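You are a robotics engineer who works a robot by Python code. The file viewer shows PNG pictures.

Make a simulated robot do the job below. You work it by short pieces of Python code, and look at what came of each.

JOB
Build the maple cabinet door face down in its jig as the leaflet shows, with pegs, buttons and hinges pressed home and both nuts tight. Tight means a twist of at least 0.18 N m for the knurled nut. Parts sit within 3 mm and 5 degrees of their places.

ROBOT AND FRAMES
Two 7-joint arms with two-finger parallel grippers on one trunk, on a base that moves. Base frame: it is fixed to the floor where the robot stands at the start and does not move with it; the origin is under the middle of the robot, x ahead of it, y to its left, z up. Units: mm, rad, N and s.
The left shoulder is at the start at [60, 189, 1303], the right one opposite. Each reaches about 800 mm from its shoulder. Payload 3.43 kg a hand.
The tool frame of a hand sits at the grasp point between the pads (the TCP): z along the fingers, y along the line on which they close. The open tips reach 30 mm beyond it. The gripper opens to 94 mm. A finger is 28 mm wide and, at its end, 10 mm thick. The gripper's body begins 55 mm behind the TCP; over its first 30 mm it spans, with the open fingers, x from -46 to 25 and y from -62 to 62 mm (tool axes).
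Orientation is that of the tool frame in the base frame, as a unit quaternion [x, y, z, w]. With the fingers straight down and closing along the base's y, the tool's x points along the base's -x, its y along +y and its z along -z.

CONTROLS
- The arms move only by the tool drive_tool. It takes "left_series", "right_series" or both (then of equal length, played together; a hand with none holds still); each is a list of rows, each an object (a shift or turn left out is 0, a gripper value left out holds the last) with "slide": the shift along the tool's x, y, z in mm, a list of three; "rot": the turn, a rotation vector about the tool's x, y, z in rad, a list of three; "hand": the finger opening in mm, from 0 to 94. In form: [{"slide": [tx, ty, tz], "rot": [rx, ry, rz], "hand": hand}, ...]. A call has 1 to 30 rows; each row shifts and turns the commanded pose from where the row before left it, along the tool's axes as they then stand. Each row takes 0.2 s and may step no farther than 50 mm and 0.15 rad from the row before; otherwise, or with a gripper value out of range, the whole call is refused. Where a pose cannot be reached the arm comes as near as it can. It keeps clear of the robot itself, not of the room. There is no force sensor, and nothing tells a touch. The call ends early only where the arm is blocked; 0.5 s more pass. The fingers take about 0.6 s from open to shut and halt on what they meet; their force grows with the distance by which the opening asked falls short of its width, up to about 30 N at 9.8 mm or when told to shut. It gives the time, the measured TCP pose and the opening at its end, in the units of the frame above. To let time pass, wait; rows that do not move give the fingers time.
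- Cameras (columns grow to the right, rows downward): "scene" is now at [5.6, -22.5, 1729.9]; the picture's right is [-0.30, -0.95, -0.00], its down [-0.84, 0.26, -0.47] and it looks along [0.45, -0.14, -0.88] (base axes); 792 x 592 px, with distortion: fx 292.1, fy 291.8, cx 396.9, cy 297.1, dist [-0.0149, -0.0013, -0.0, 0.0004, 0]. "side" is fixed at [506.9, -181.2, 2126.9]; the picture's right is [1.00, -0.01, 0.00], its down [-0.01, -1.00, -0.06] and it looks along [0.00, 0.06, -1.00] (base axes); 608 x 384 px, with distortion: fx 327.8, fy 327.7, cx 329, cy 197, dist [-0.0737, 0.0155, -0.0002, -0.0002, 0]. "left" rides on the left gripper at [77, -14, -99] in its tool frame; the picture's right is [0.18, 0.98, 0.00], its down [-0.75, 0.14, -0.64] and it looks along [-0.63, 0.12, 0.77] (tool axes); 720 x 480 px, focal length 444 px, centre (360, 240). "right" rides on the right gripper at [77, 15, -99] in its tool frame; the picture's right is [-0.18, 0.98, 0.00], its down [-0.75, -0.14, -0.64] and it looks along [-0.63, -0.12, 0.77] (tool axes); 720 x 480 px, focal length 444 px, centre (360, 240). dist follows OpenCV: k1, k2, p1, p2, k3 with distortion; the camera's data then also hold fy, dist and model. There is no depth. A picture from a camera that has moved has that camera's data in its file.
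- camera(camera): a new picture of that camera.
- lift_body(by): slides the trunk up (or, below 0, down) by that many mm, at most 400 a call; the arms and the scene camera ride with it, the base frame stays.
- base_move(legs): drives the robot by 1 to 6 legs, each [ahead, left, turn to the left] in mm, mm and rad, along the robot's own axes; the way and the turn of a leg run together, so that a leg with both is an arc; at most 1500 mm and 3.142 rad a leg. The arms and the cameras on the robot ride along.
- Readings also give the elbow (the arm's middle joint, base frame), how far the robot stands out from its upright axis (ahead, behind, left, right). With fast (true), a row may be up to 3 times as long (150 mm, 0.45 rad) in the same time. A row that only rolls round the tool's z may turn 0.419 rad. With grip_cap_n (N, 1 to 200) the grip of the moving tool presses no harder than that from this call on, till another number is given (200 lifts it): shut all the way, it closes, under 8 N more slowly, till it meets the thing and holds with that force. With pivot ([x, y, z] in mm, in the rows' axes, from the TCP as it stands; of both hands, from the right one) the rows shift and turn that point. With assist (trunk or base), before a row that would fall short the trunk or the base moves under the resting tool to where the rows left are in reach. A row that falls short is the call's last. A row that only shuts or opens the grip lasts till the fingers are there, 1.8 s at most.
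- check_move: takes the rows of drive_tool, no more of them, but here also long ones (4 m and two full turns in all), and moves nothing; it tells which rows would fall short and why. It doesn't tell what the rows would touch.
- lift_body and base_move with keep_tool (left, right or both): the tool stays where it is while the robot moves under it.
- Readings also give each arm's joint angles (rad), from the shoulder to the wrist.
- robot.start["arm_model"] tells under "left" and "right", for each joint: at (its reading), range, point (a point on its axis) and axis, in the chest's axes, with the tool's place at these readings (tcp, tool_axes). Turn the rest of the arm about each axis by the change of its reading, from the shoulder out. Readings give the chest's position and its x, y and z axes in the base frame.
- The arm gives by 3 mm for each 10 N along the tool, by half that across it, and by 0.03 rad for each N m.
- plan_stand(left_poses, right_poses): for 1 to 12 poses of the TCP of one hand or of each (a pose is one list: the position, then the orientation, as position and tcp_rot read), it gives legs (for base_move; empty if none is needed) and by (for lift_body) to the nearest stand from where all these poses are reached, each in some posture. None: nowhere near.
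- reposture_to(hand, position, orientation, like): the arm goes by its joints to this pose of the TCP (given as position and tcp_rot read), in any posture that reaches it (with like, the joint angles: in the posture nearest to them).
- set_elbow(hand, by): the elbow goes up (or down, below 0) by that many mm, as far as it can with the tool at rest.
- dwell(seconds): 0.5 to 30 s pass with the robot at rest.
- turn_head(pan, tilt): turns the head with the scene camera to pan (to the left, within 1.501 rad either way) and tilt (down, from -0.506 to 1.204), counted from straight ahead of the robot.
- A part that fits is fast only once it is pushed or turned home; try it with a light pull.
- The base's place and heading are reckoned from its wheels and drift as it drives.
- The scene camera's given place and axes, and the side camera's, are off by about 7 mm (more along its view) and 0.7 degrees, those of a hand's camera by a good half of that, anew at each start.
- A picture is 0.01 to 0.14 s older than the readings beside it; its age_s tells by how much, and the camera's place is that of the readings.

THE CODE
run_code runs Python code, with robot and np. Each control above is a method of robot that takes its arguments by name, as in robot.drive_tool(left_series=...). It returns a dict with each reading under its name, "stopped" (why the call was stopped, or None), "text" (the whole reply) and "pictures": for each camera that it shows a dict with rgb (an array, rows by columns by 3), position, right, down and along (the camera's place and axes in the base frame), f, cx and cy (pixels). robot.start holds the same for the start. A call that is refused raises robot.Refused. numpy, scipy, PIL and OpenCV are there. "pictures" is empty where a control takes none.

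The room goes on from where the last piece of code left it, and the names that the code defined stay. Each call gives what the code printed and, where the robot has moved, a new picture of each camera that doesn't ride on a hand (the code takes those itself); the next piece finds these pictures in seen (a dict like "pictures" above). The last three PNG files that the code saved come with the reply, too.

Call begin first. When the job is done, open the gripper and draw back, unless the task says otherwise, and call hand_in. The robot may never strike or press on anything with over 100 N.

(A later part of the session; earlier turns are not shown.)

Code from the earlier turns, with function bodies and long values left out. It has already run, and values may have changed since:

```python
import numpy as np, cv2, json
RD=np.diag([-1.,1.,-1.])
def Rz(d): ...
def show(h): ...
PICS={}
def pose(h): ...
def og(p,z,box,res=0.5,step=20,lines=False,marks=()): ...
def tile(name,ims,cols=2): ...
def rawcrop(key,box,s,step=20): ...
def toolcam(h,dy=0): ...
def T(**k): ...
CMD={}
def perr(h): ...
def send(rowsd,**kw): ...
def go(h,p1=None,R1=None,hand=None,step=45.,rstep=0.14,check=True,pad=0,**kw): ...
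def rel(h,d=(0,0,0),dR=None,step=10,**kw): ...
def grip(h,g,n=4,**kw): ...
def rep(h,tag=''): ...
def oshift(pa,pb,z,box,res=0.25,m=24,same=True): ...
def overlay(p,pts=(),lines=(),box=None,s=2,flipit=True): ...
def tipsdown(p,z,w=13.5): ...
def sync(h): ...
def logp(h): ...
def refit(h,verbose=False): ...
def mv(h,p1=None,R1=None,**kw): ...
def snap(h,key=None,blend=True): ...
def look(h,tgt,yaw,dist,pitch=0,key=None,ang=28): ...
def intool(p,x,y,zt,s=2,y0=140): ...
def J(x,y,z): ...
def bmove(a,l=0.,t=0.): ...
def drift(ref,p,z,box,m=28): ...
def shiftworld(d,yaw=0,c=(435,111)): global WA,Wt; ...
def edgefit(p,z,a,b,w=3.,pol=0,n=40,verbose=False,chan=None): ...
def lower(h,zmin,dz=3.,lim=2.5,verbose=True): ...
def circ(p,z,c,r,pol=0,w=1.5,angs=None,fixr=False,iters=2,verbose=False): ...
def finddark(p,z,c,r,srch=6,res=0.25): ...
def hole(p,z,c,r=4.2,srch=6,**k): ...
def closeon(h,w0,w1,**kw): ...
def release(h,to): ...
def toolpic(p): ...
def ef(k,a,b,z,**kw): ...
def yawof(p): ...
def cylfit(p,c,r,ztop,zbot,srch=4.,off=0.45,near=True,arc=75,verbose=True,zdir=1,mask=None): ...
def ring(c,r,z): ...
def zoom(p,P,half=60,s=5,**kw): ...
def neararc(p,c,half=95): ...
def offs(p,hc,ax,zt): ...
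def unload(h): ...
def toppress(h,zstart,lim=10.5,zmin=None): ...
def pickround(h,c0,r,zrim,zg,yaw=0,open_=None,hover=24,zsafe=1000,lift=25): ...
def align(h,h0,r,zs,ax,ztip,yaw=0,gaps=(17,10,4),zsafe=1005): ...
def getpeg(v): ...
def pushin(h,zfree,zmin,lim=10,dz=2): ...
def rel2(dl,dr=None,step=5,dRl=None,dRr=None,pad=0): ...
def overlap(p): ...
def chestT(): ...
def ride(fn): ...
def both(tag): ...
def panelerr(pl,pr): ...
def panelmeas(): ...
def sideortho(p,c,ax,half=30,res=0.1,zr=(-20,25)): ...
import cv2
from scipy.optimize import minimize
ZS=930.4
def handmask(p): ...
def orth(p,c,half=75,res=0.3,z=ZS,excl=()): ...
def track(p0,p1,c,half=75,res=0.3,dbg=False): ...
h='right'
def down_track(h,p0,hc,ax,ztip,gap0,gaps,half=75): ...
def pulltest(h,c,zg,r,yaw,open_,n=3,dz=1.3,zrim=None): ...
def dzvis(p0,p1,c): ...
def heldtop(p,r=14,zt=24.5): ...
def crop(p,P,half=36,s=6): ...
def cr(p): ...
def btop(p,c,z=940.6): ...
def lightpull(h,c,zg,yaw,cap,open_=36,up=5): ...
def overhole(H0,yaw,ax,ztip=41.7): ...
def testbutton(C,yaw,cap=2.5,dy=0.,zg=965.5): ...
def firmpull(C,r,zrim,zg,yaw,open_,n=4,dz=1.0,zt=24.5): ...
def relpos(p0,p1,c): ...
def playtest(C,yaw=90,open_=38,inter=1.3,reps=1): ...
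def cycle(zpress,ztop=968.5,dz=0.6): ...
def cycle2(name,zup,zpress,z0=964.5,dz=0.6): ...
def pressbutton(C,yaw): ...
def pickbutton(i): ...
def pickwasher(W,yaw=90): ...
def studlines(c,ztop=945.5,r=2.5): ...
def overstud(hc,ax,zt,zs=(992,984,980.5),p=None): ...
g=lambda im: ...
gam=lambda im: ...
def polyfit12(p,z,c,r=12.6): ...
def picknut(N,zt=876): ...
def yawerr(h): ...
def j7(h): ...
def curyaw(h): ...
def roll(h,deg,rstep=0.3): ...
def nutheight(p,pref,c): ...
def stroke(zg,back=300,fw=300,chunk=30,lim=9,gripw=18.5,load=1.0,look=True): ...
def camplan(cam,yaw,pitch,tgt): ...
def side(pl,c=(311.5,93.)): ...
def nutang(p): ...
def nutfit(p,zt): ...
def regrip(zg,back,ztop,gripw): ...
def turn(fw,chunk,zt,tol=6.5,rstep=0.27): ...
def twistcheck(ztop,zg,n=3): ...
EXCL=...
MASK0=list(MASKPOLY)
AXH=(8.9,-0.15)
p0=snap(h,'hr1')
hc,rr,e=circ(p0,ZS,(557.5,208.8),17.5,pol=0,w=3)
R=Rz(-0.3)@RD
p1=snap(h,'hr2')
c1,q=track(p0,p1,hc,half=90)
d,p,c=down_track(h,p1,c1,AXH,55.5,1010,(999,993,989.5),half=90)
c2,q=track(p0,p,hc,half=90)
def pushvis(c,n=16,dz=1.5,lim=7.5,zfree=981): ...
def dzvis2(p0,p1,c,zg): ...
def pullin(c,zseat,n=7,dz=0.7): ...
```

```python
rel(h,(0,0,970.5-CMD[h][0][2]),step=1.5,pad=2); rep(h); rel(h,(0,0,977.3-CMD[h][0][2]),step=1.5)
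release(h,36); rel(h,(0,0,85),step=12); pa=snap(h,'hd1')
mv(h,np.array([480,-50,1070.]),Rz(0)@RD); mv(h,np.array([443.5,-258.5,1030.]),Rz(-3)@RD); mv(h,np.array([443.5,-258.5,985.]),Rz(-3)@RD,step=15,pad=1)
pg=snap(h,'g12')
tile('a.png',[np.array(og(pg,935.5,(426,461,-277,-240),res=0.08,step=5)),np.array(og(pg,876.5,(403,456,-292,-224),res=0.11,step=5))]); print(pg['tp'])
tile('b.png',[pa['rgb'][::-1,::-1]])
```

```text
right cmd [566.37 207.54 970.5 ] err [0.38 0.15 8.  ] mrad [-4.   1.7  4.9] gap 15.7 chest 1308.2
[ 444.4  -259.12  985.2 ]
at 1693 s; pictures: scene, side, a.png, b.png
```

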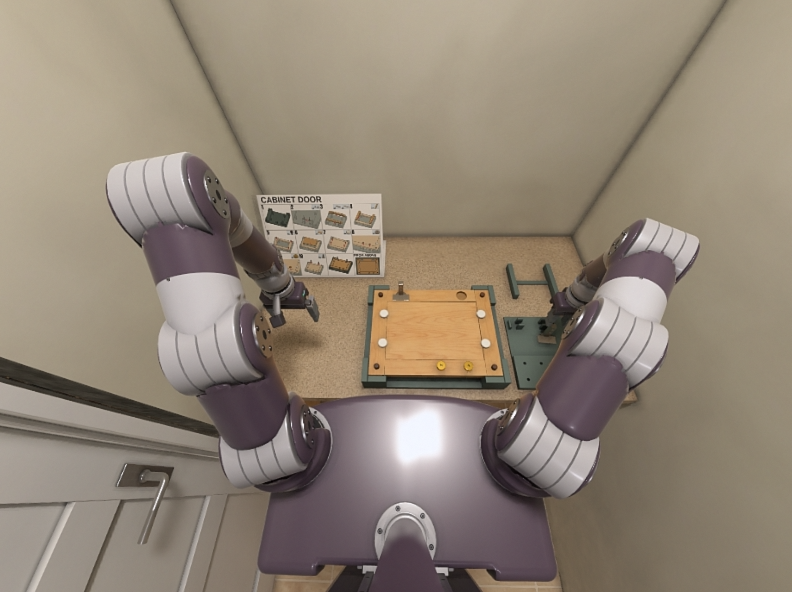

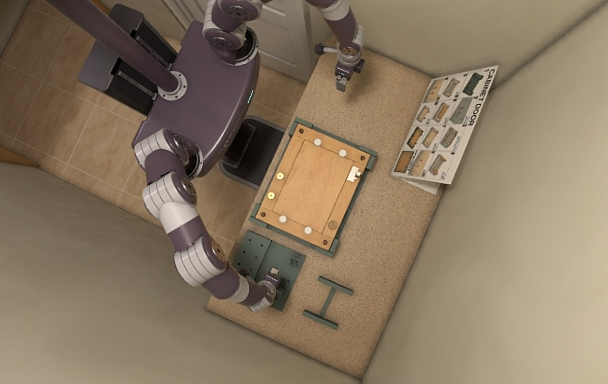

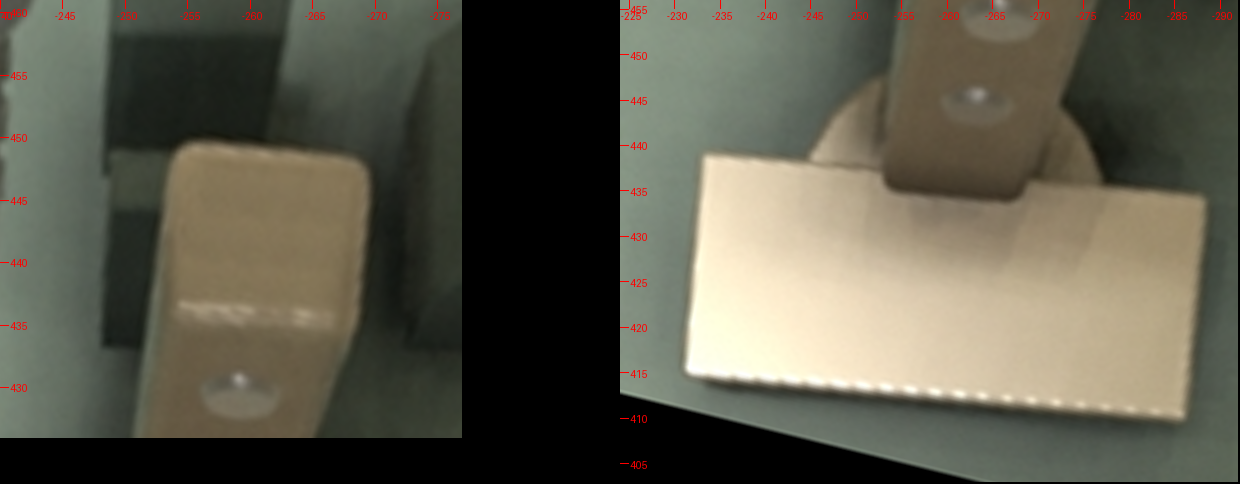

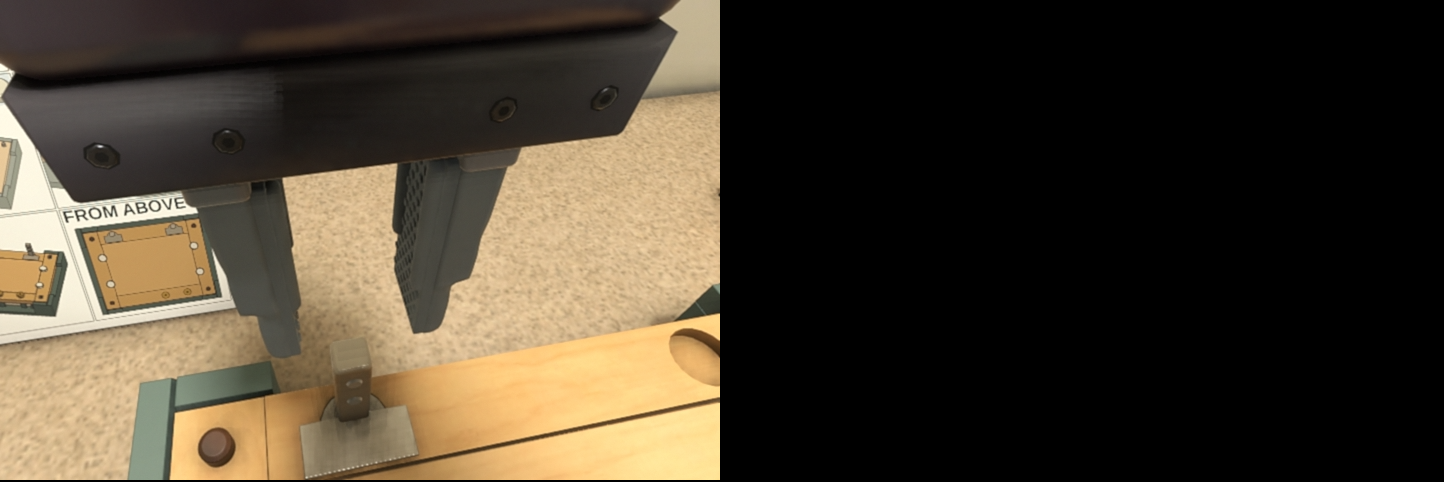

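```python
d=np.array([442,-261.2,0])-pg['tp']; d[2]=0
go(h,CMD[h][0]+d+[0,0,-8],Rz(-4.9)@RD,step=8); rel(h,(0,0,921-CMD[h][0][2]),step=12); rep(h)
p0=snap(h,'g7')
g_=closeon(h,26,16); p1=snap(h,'g8'); rep(h,'grasp')
rel(h,(0,0,15),step=4); rel(h,(0,0,1040-CMD[h][0][2]),step=20); p2=snap(h,'g13'); rep(h)
tile('a.png',[p0['rgb'][::-1,::-1],p2['rgb'][::-1,::-1],np.array(og(toolpic(PICS['g9']),44.5,(-5,45,-35,35),res=0.11,step=5)),np.array(og(toolpic(p2),44.5,(-5,45,-35,35),res=0.11,step=5))])
```

```text
right cmd [ 441.46 -260.76  921.  ] err [1.01 0.62 0.  ] mrad [-2.  -0.3 -1. ] gap 36.2 chest 1306.6
grasp right cmd [ 441.46 -260.76  921.  ] err [ 0.66  0.9  -0.3 ] mrad [ 4.3 -1.3 -1. ] gap 15.5 chest 1306.6
 right cmd [ 441.46 -260.76 1040.  ] err [ 0.25  0.6  -0.1 ] mrad [ 4.3 -1.3 -1. ] gap 15.5 chest 1306.6
at 1700 s; pictures: scene, side, a.png
```

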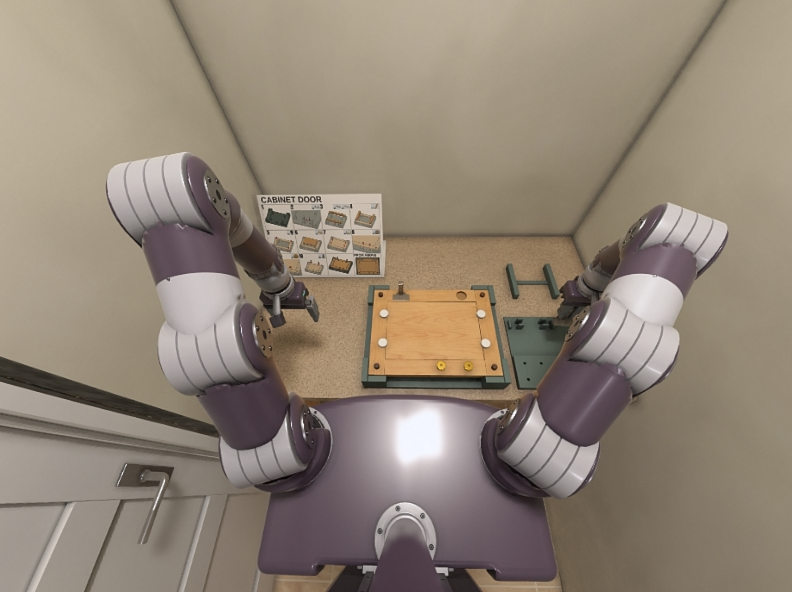

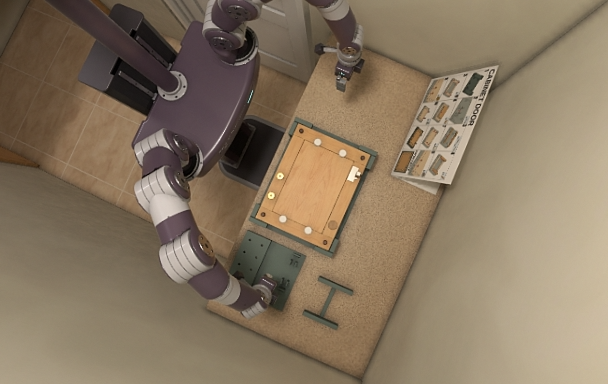

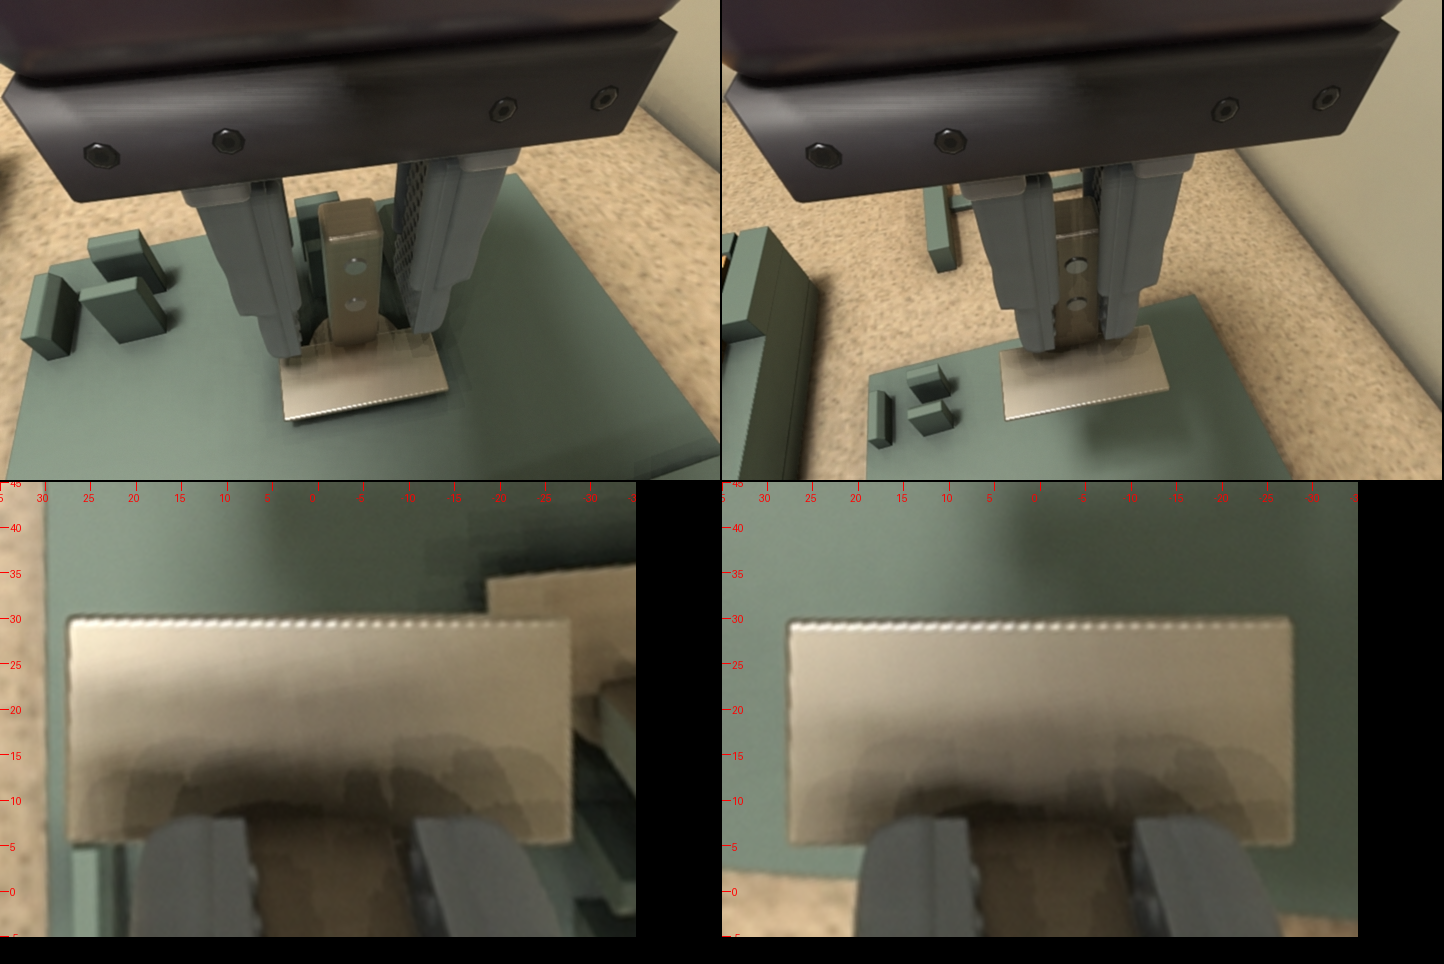

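```python
AXH=(8.65,-0.05); R=Rz(-0.3)@RD
mv(h,np.array([500,-60,1060.]),R); mv(h,np.array([556,72,1022.]),R,pad=1); p0=snap(h,'hr3')
hc,rr,e=circ(p0,ZS,(557.8,8.5),17.5,pol=0,w=3); print(hc,rr,e); assert abs(rr-17.5)<0.4 and e<0.15
mv(h,np.array([hc[0]+8.65,hc[1]+0.05,1010.]),R,step=20,pad=1); p1=snap(h,'hr4')
c1,q=track(p0,p1,hc,half=90); print(c1)
d,p,c=down_track(h,p1,c1,AXH,55.5,1010,(999,993,989.5),half=90)
c2,q=track(p0,p,hc,half=90); print('direct',offs(p,c2,AXH,55.5))
tile('a.png',[p0['rgb'][::-1,::-1],zoom(p1,[*c1,ZS],60,4,lines=[ring(c1,17.5,ZS)])]); show(h)
```

```text
[556.36   8.43] 17.54704502524986 0.041665556109578006
  track shift [ 0.84 -0.5 ] scale%% 0.09 ncc 0.98
[557.16   7.94]
 off [ 0.42 -0.04]
  track shift [-0.59  0.23] scale%% -0.09 ncc 0.99
 off [-0.72 -0.41]
  track shift [-0.41  0.17] scale%% 0.3 ncc 0.98
 off [0.43 0.17]
  track shift [-0.26  0.81] scale%% 0.52 ncc 0.98
 final off [ 0.21 -0.  ] z 989.1
  track shift [ 0.41 -0.01] scale%% -0.01 ncc 0.97
direct [ 0.32 -0.38  0.  ]
right p [564.91   9.71 988.9 ] z [0.0, -0.002, -1.0] y [0.0, 1.0, -0.002] gap 15.5 q [-0.007, 1.068, 0.209, 1.25, -0.003, 0.613, 0.007] elb [347.7, -151.7, 1397.5] chest z 1307.9
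at 1706 s; pictures: scene, side, a.png
```

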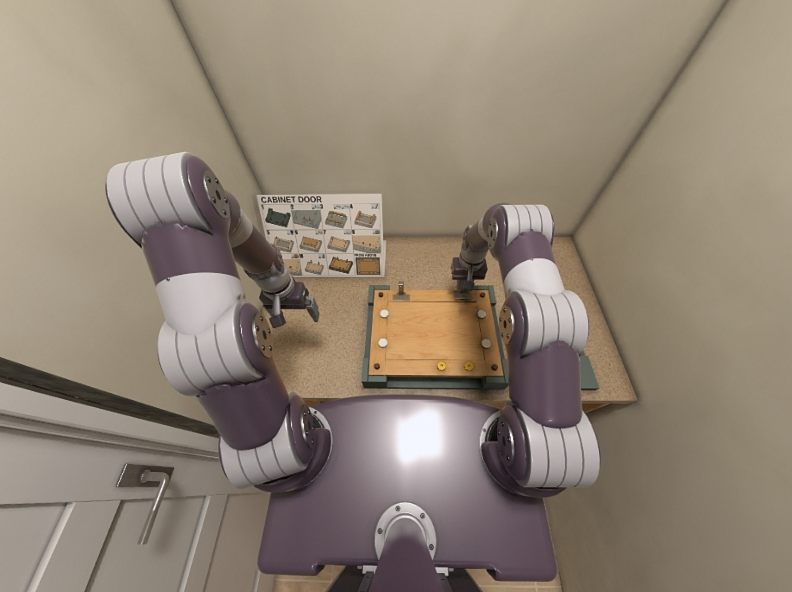

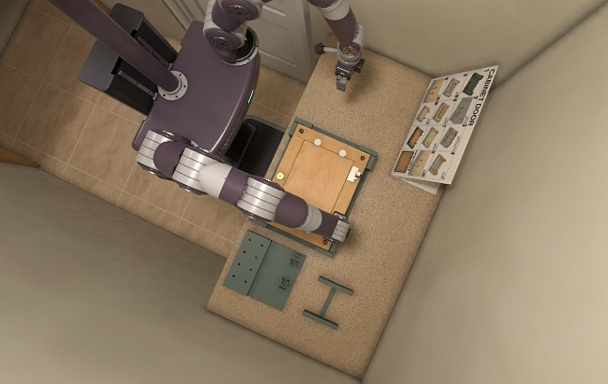

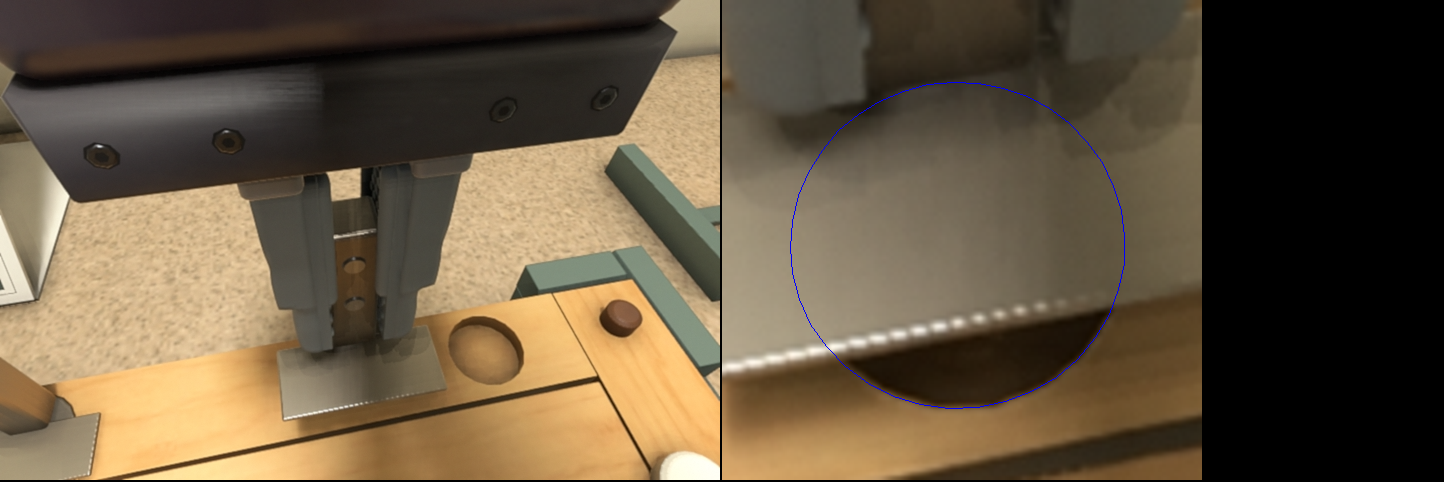

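```python
z=pushvis(c); assert z<979.5
zs=pose(h)[0][2]
x=pullin(c,zs,n=6)
rel(h,(0,0,zs-7.3-CMD[h][0][2]),step=1.3,pad=2); rep(h); rel(h,(0,0,zs-0.4-CMD[h][0][2]),step=1.5)
tile('a.png',[snap(h)['rgb'][::-1,::-1]])
```

```text
cmd 987.8 read 987.4 vis 988.6 lag 0.8 [0.4  0.85] 1.0 [-2. -1.  5.]
cmd 986.3 read 987.2 vis 987.4 lag 1.1 [ 0.6  -0.13] 1.0 [-2. -1.  5.]
cmd 984.8 read 984.9 vis 987.0 lag 2.2 [0.04 0.16] 0.99 [-2. -1.  5.]
cmd 983.3 read 982.7 vis 985.6 lag 2.3 [0.16 0.11] 0.99 [-2. -1.  5.]
cmd 981.8 read 982.1 vis 985.1 lag 3.3 [0.19 0.48] 0.99 [-4. -1.  5.]
cmd 980.3 read 980.4 vis 981.9 lag 1.6 [-0.3  -0.05] 0.99 [-2. -1.  5.]
cmd 978.8 read 979.2 vis 981.4 lag 2.6 [-0.02  0.33] 0.99 [-4. -1.  5.]
cmd 977.3 read 976.4 vis 979.4 lag 2.1 [-0.08  0.16] 0.99 [-1. -2.  5.]
cmd 975.8 read 976.4 vis 976.8 lag 1.0 [ 0.6  -0.92] 0.99 [-1. -2.  5.]
cmd 974.3 read 976.4 vis 978.8 lag 4.5 [-0.03 -0.13] 0.99 [-1. -2.  5.]
cmd 972.8 read 976.4 vis 978.7 lag 5.9 [ 0.01 -0.19] 0.99 [-1. -2.  5.]
cmd 971.3 read 976.4 vis 978.7 lag 7.4 [ 0.01 -0.18] 0.99 [-1. -2.  5.]
cmd 969.8 read 976.4 vis 976.8 lag 7.0 [ 0.62 -0.93] 0.99 [-1. -2.  5.]
cmd 968.3 read 976.4 vis 978.7 lag 10.4 [ 0.01 -0.18] 0.99 [-2. -1.  5.]
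(cmd, read, over wood) [(0.2, 0.0, 0.0), (0.9, 0.0, -0.0), (1.6, 0.0, 0.0), (2.3, 0.1, 0.0), (3.0, 0.2, 0.1), (3.7, 0.8, 0.1)]
 right cmd [565.25   8.19 969.1 ] err [1.06 0.85 8.4 ] mrad [-1.7 -0.5  2.8] gap 15.5 chest 1307.6
at 1720 s; pictures: scene, side, a.png
```

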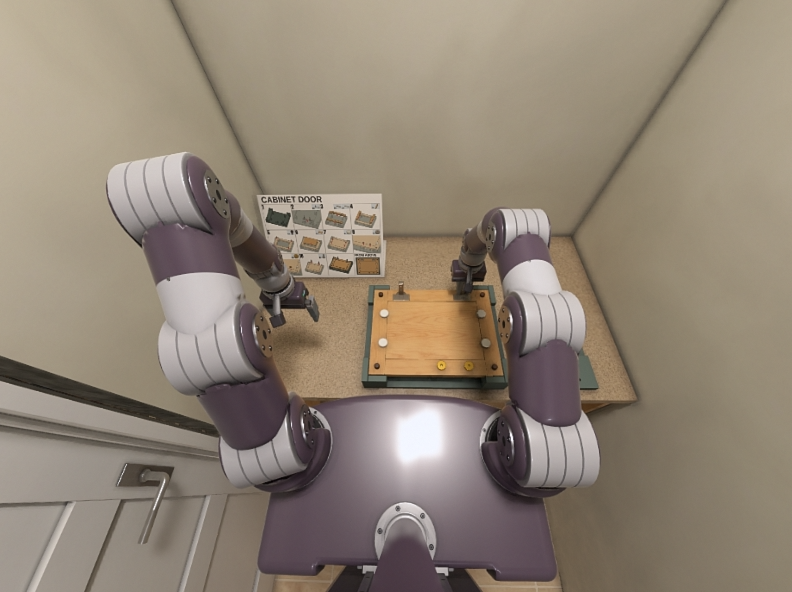

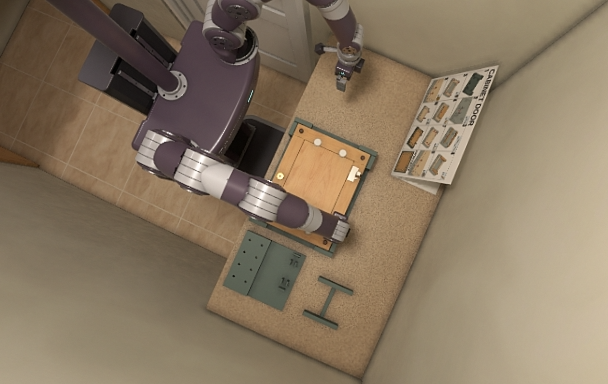

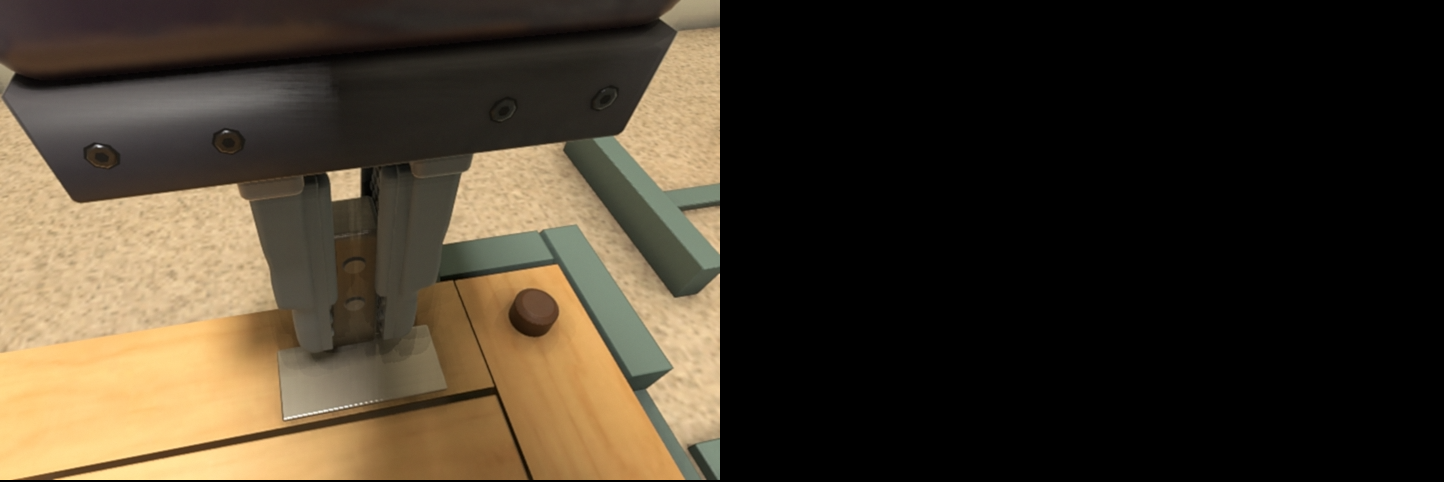

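```python
release(h,36); rel(h,(0,0,90),step=12); grip(h,90)
CORN={'FR':(578,-82),'FL':(578,300),'NL':(290,300),'NR':(290,-82)}
ims=[]
def overcorner(k):
    u,v=CORN[k]; sv=1 if v>0 else -1
    yaw=0 if u>400 else sv*90
    off=Rz(yaw)@np.array([45,0,0.])
    tp_=np.array([u+off[0]*0+(0 if u<400 else -5),v-sv*(10 if u>400 else 0),1075.])+(off if u<400 else off*0)
    mv(h,tp_,Rz(yaw)@RD,pad=1); return snap(h,'cor'+k)
mv(h,np.array([560,-70,1075.]),Rz(0)@RD,pad=1); snap(h,'corFR')
mv(h,np.array([540,270,1075.]),Rz(0)@RD,pad=1); snap(h,'corFL')
mv(h,np.array([330,270,1075.]),Rz(0)@RD,pad=1); snap(h,'corNL')
mv(h,np.array([330,-70,1075.]),Rz(0)@RD,pad=1); snap(h,'corNR')
ims=[np.array(og(PICS['cor'+k],930,(CORN[k][0]-25,CORN[k][0]+25,CORN[k][1]-30,CORN[k][1]+30),res=0.1,step=5)) for k in ('FL','FR','NL','NR')]
tile('a.png',ims)
for k in CORN: print(k,PICS['cor'+k]['position'].round(0))
```

```text
FR [ 479.  -57. 1177.]
FL [ 459.  283. 1178.]
NL [ 250.  283. 1176.]
NR [ 250.  -58. 1177.]
at 1734 s; pictures: scene, side, a.png
```

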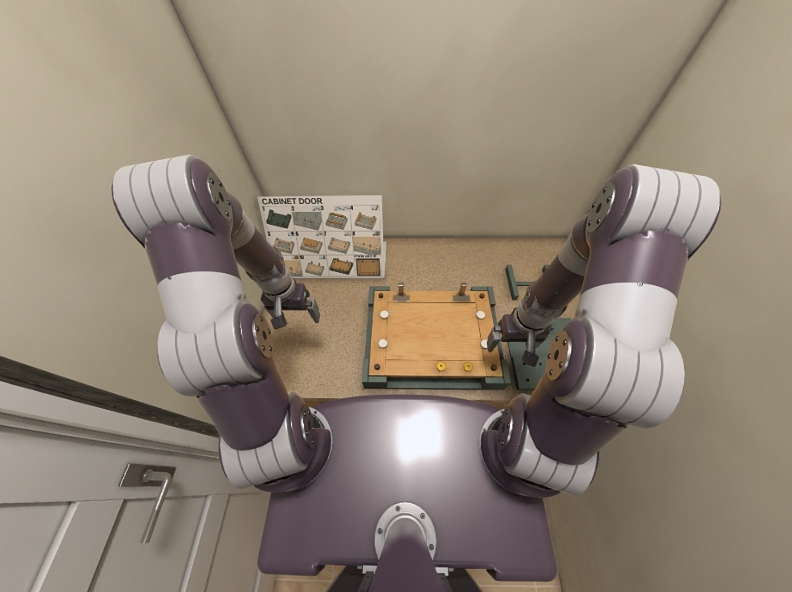

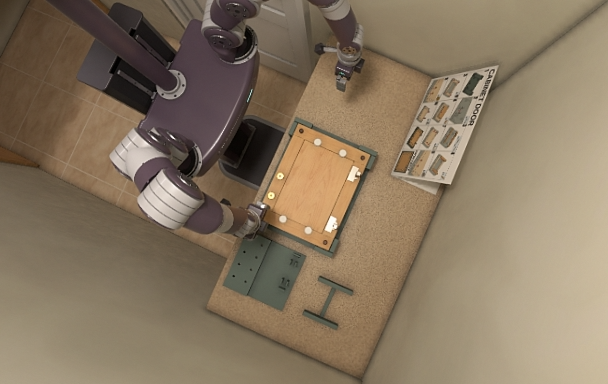

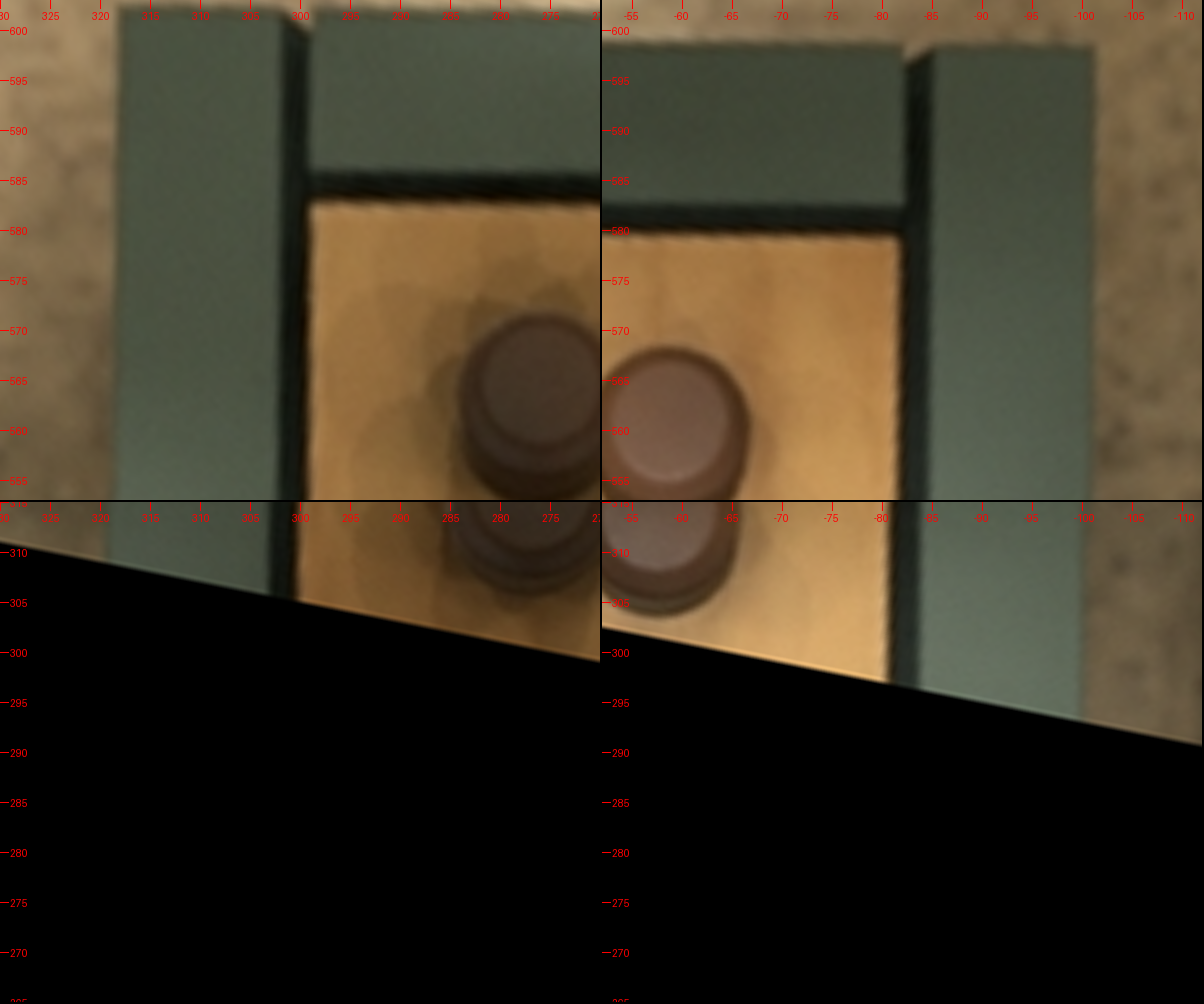

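```python
MASKPOLY=list(MASK0)
h='right'
mv(h,np.array([520,-70,1060.]),Rz(0)@RD,hand=30)
c=firmpull((556,-58.5),8,941.5,966,0,30,n=4); release(h,30); rel(h,(0,0,95),step=12)
mv(h,np.array([400,-220,1080.]),Rz(0)@RD)
h='left'
mv(h,np.array([520,300,1060.]),Rz(0)@RD,hand=30)
c=firmpull((558,277),8,941.5,966,0,30,n=4); release(h,30); rel(h,(0,0,95),step=12)
mv(h,np.array([340,290,1040.]),Rz(-90)@RD)
c=firmpull((311,277.5),8,941.5,966,-90,30,n=4); release(h,30); rel(h,(0,0,60),step=12)
h='right'
```

```text
centre [555.9 -58.7]
gap 14.6 start err [-0.7 -1.  -0.5] held [0.35 0.45]
 up 1.0 read -0.2  over wood 0.17 (1.00) held [0.35 0.45]
 up 2.0 read 1.0  over wood 0.28 (1.00) held [0.4  0.35]
 up 3.0 read 2.3  over wood 0.17 (1.00) held [0.4  0.35]
 up 4.0 read 2.3  over wood 0.25 (1.00) held [0.35 0.45]
centre [557.  275.8]
gap 14.4 start err [0.2 0.5 1.4] held [ 0.3 -0.6]
 up 1.0 read 1.4  over wood 0.03 (1.00) held [ 0.3 -0.6]
 up 2.0 read 0.3  over wood 0.02 (1.00) held [ 0.3 -0.6]
 up 3.0 read 0.7  over wood 0.13 (1.00) held [ 0.3 -0.6]
 up 4.0 read 2.4  over wood 0.08 (1.00) held [ 0.3 -0.6]
centre [311.95 279.75]
gap 14.7 start err [-0.6 -1.   1.4] held [ 0.15 -0.65]
 up 1.0 read 1.4  over wood -0.27 (0.98) held [ 0.15 -0.65]
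 up 2.0 read 1.6  over wood -0.29 (0.98) held [ 0.15 -0.65]
 up 3.0 read 2.9  over wood 0.02 (0.98) held [ 0.15 -0.65]
 up 4.0 read 3.3  over wood 0.04 (0.98) held [ 0.15 -0.65]
at 1782 s; pictures: scene, side
```

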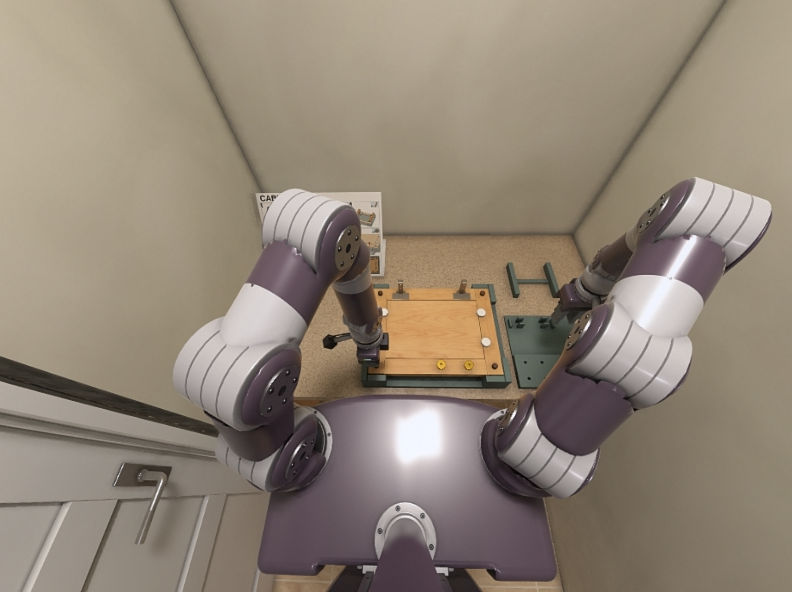

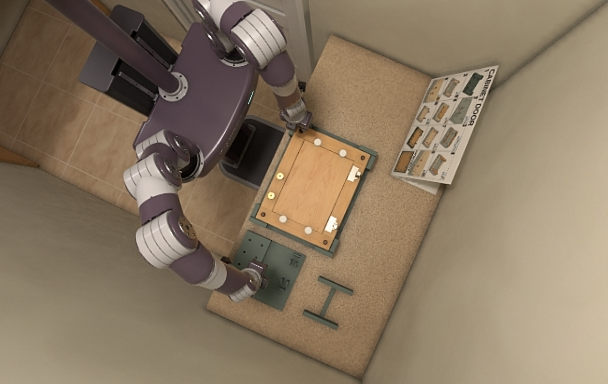

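```python
h='left'
mv(h,np.array([384,270,1030.]),Rz(0)@RD,hand=38)
pressbutton((384.5,262.5),0); pressbutton((485,262),0)
rel(h,(0,0,70),step=15); mv(h,np.array([400,480,1100.]),Rz(0)@RD,hand=80)
h='right'
mv(h,np.array([384,-60,1040.]),Rz(0)@RD,hand=38)
pressbutton((384,-44),0); pressbutton((484,-44.5),0)
rel(h,(0,0,70),step=15); grip(h,90)
```

```text
cyl [384.05 262.45] score 2.49
press [(975.0, 1.0), (974.6, 2.6), (974.6, 4.6), (974.5, 6.5)] [0.1 0.7 6.5]
cyl [485.15 261.45] score 2.61
press [(975.9, 1.9), (974.2, 2.2), (974.2, 4.2), (974.1, 6.1), (974.1, 8.1)] [-1.1 -0.1  8.1]
cyl [382.55 -43.4 ] score 2.26
press [(974.0, -0.0), (973.9, 1.9), (973.9, 3.9), (973.8, 5.8), (973.8, 7.8)] [-0.1 -0.4  7.8]
cyl [484.2  -43.95] score 2.22
press [(975.2, 1.2), (974.9, 2.9), (974.9, 4.9), (974.8, 6.8)] [-0.5  1.2  6.8]
at 1835 s; pictures: scene, side
```

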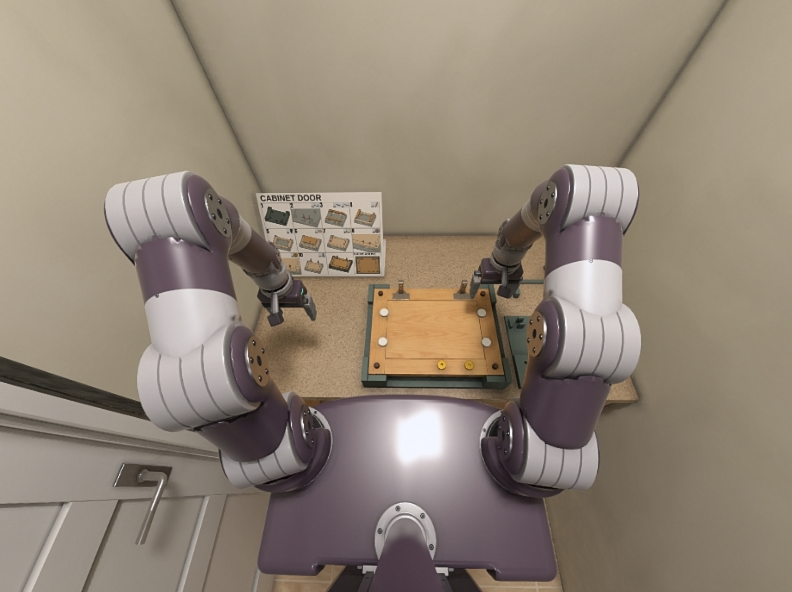

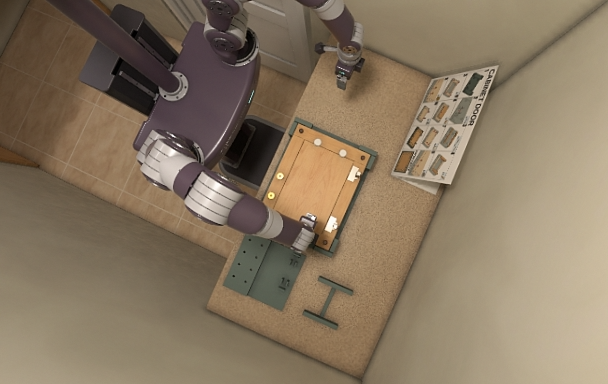

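```python
mv(h,np.array([560,-70,1085.]),Rz(0)@RD,pad=1); snap(h,'corFR')
mv(h,np.array([540,110,1110.]),Rz(0)@RD,pad=1); pF=snap(h,'finF')
mv(h,np.array([540,270,1085.]),Rz(0)@RD,pad=1); snap(h,'corFL')
mv(h,np.array([300,290,1060.]),Rz(60)@RD,pad=1); snap(h,'corNL')
mv(h,np.array([310,60,1060.]),Rz(60)@RD,pad=1); pN=snap(h,'finN')
mv(h,np.array([300,-70,1060.]),Rz(60)@RD,pad=1); snap(h,'corNR')
ims=[np.array(og(PICS['cor'+k],930,(CORN[k][0]-20,CORN[k][0]+20,CORN[k][1]-30,CORN[k][1]+30),res=0.1,step=5)) for k in ('FL','FR','NL','NR')]
tile('a.png',ims)
tile('b.png',[pF['rgb'][::-1,::-1],pN['rgb'][::-1,::-1]])
tile('c.png',[np.array(og(PICS['corFL'],932,(525,590,170,250),res=0.12,step=5)),np.array(og(PICS['corFR'],932,(525,590,-32,48),res=0.12,step=5))])
```

```text
at 1845 s; pictures: scene, side, a.png, b.png, c.png
```

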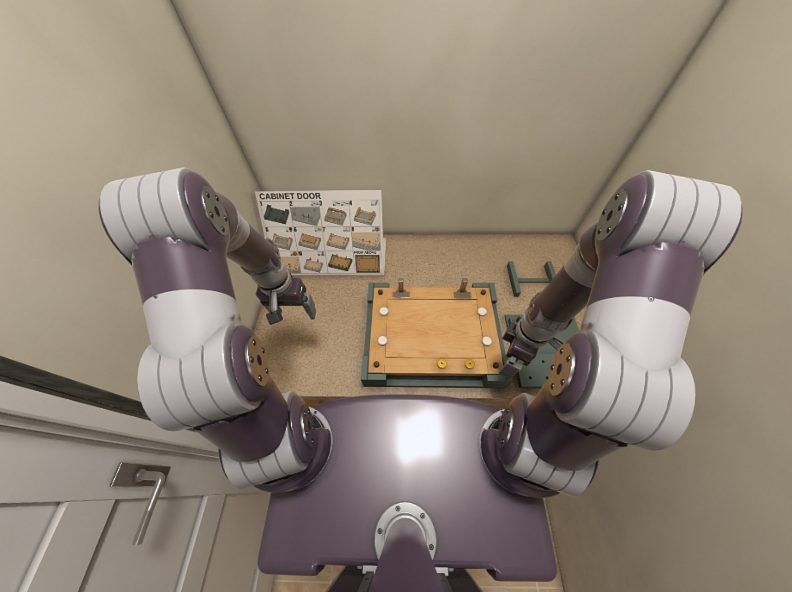

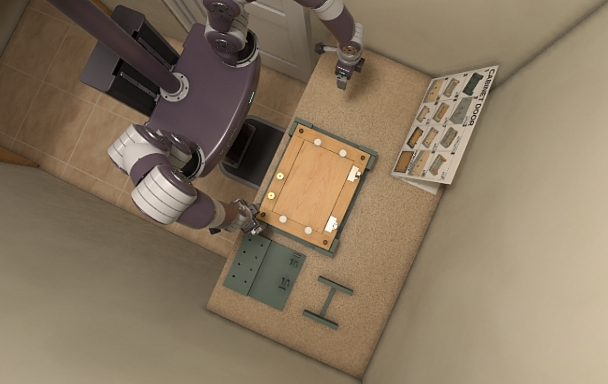

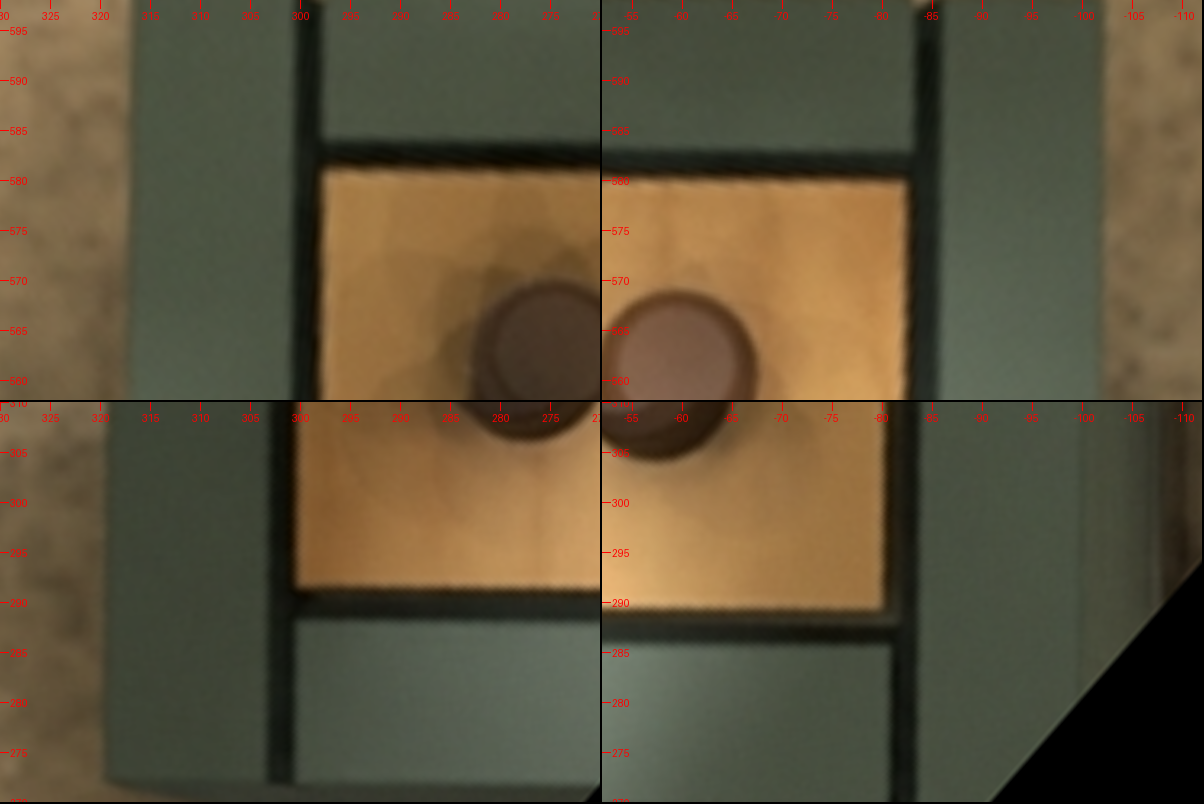

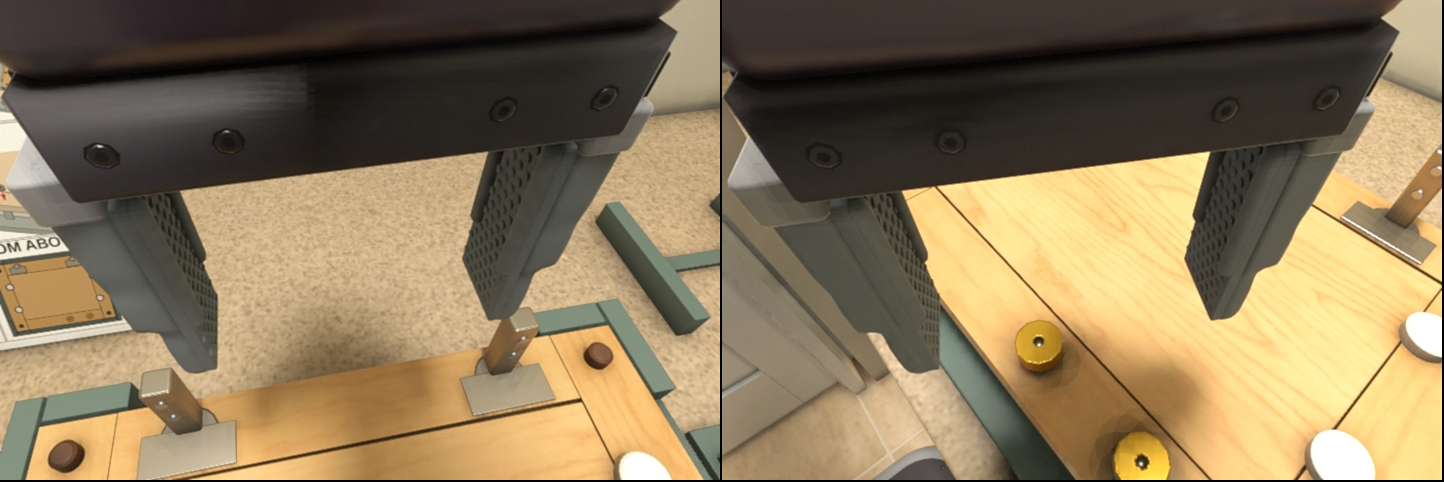

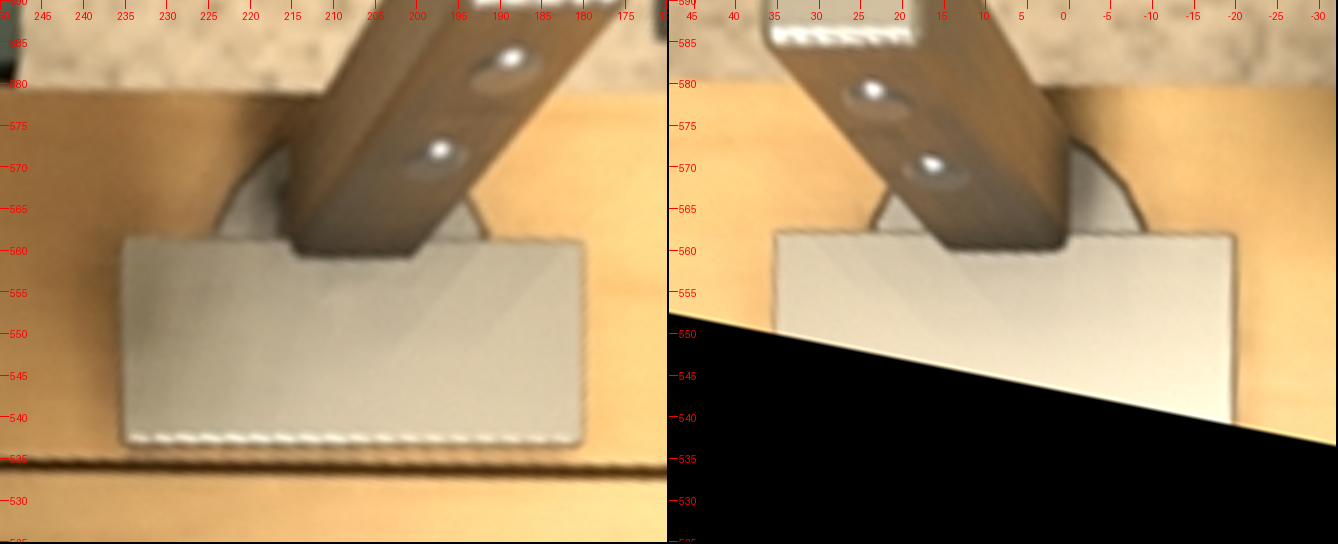

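```python
mv('right',np.array([360,-200,1130.]),Rz(0)@RD,hand=90)
mv('left',np.array([370,480,1130.]),Rz(0)@RD,hand=90)
robot.dwell(seconds=2)
show('left'); show('right')
s=robot.camera(camera='scene')['pictures']['scene']['rgb']
tile('a.png',[cv2.resize(s[255:405,335:545],None,fx=4,fy=4,interpolation=cv2.INTER_CUBIC)],cols=1)
```

```text
left p [ 370.55  480.14 1130.2 ] z [0.002, 0.0, -1.0] y [-0.002, 1.0, 0.0] gap 90.0 q [0.319, 0.154, 0.52, 1.991, 0.0, 0.475, -0.314] elb [379.7, 299.0, 1559.4] chest z 1301.1
right p [ 358.55 -200.45 1129.3 ] z [0.001, 0.004, -1.0] y [0.002, 1.0, 0.004] gap 90.0 q [0.635, 0.325, 0.384, 1.888, 0.007, 0.546, -0.644] elb [155.0, -183.9, 1547.8] chest z 1301.1
at 1851 s; pictures: scene, side, a.png
```

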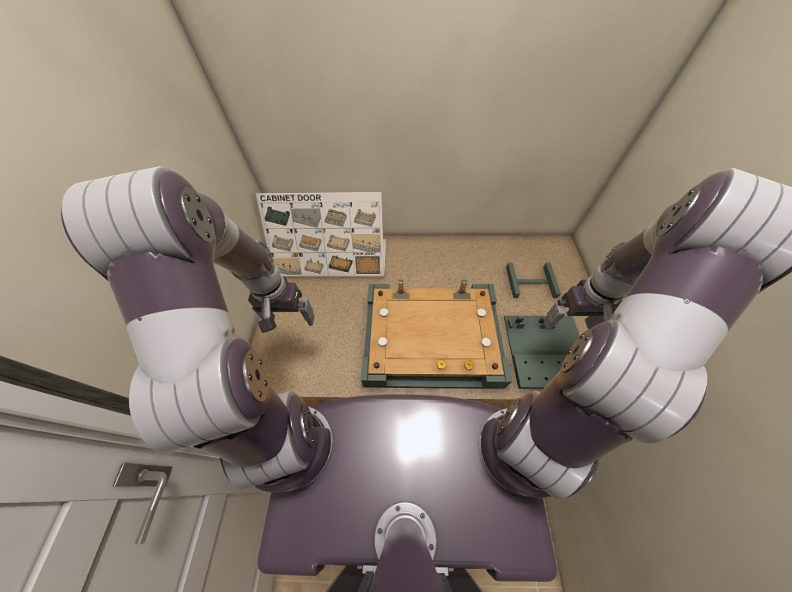

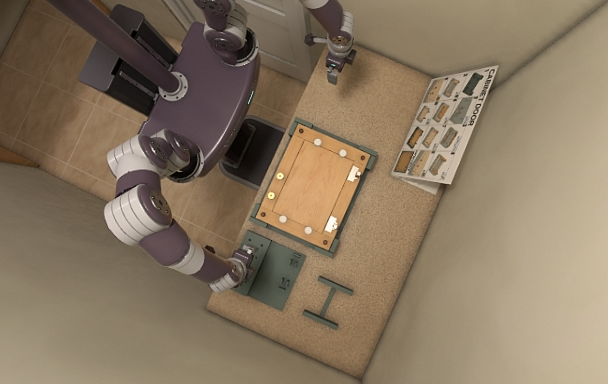

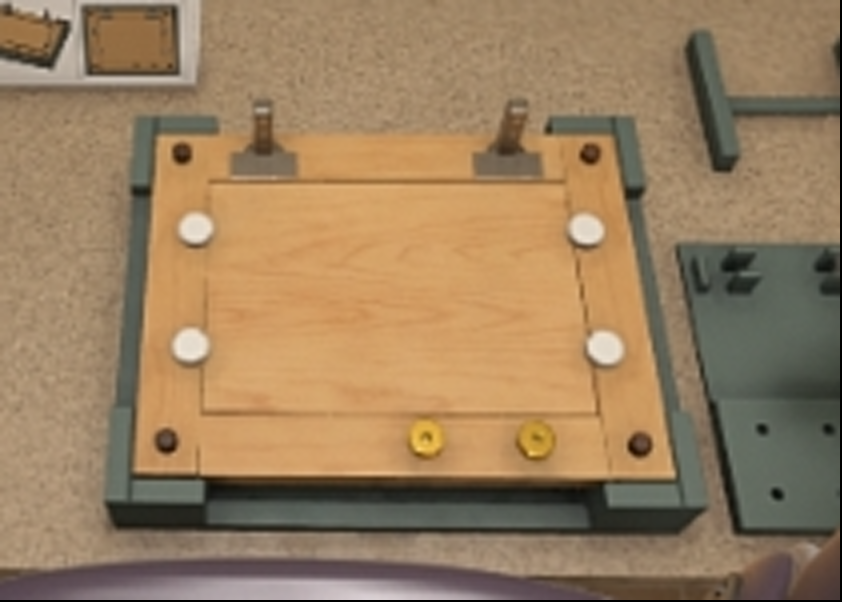

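Request:
hand_in()

```text
Handed in.
```

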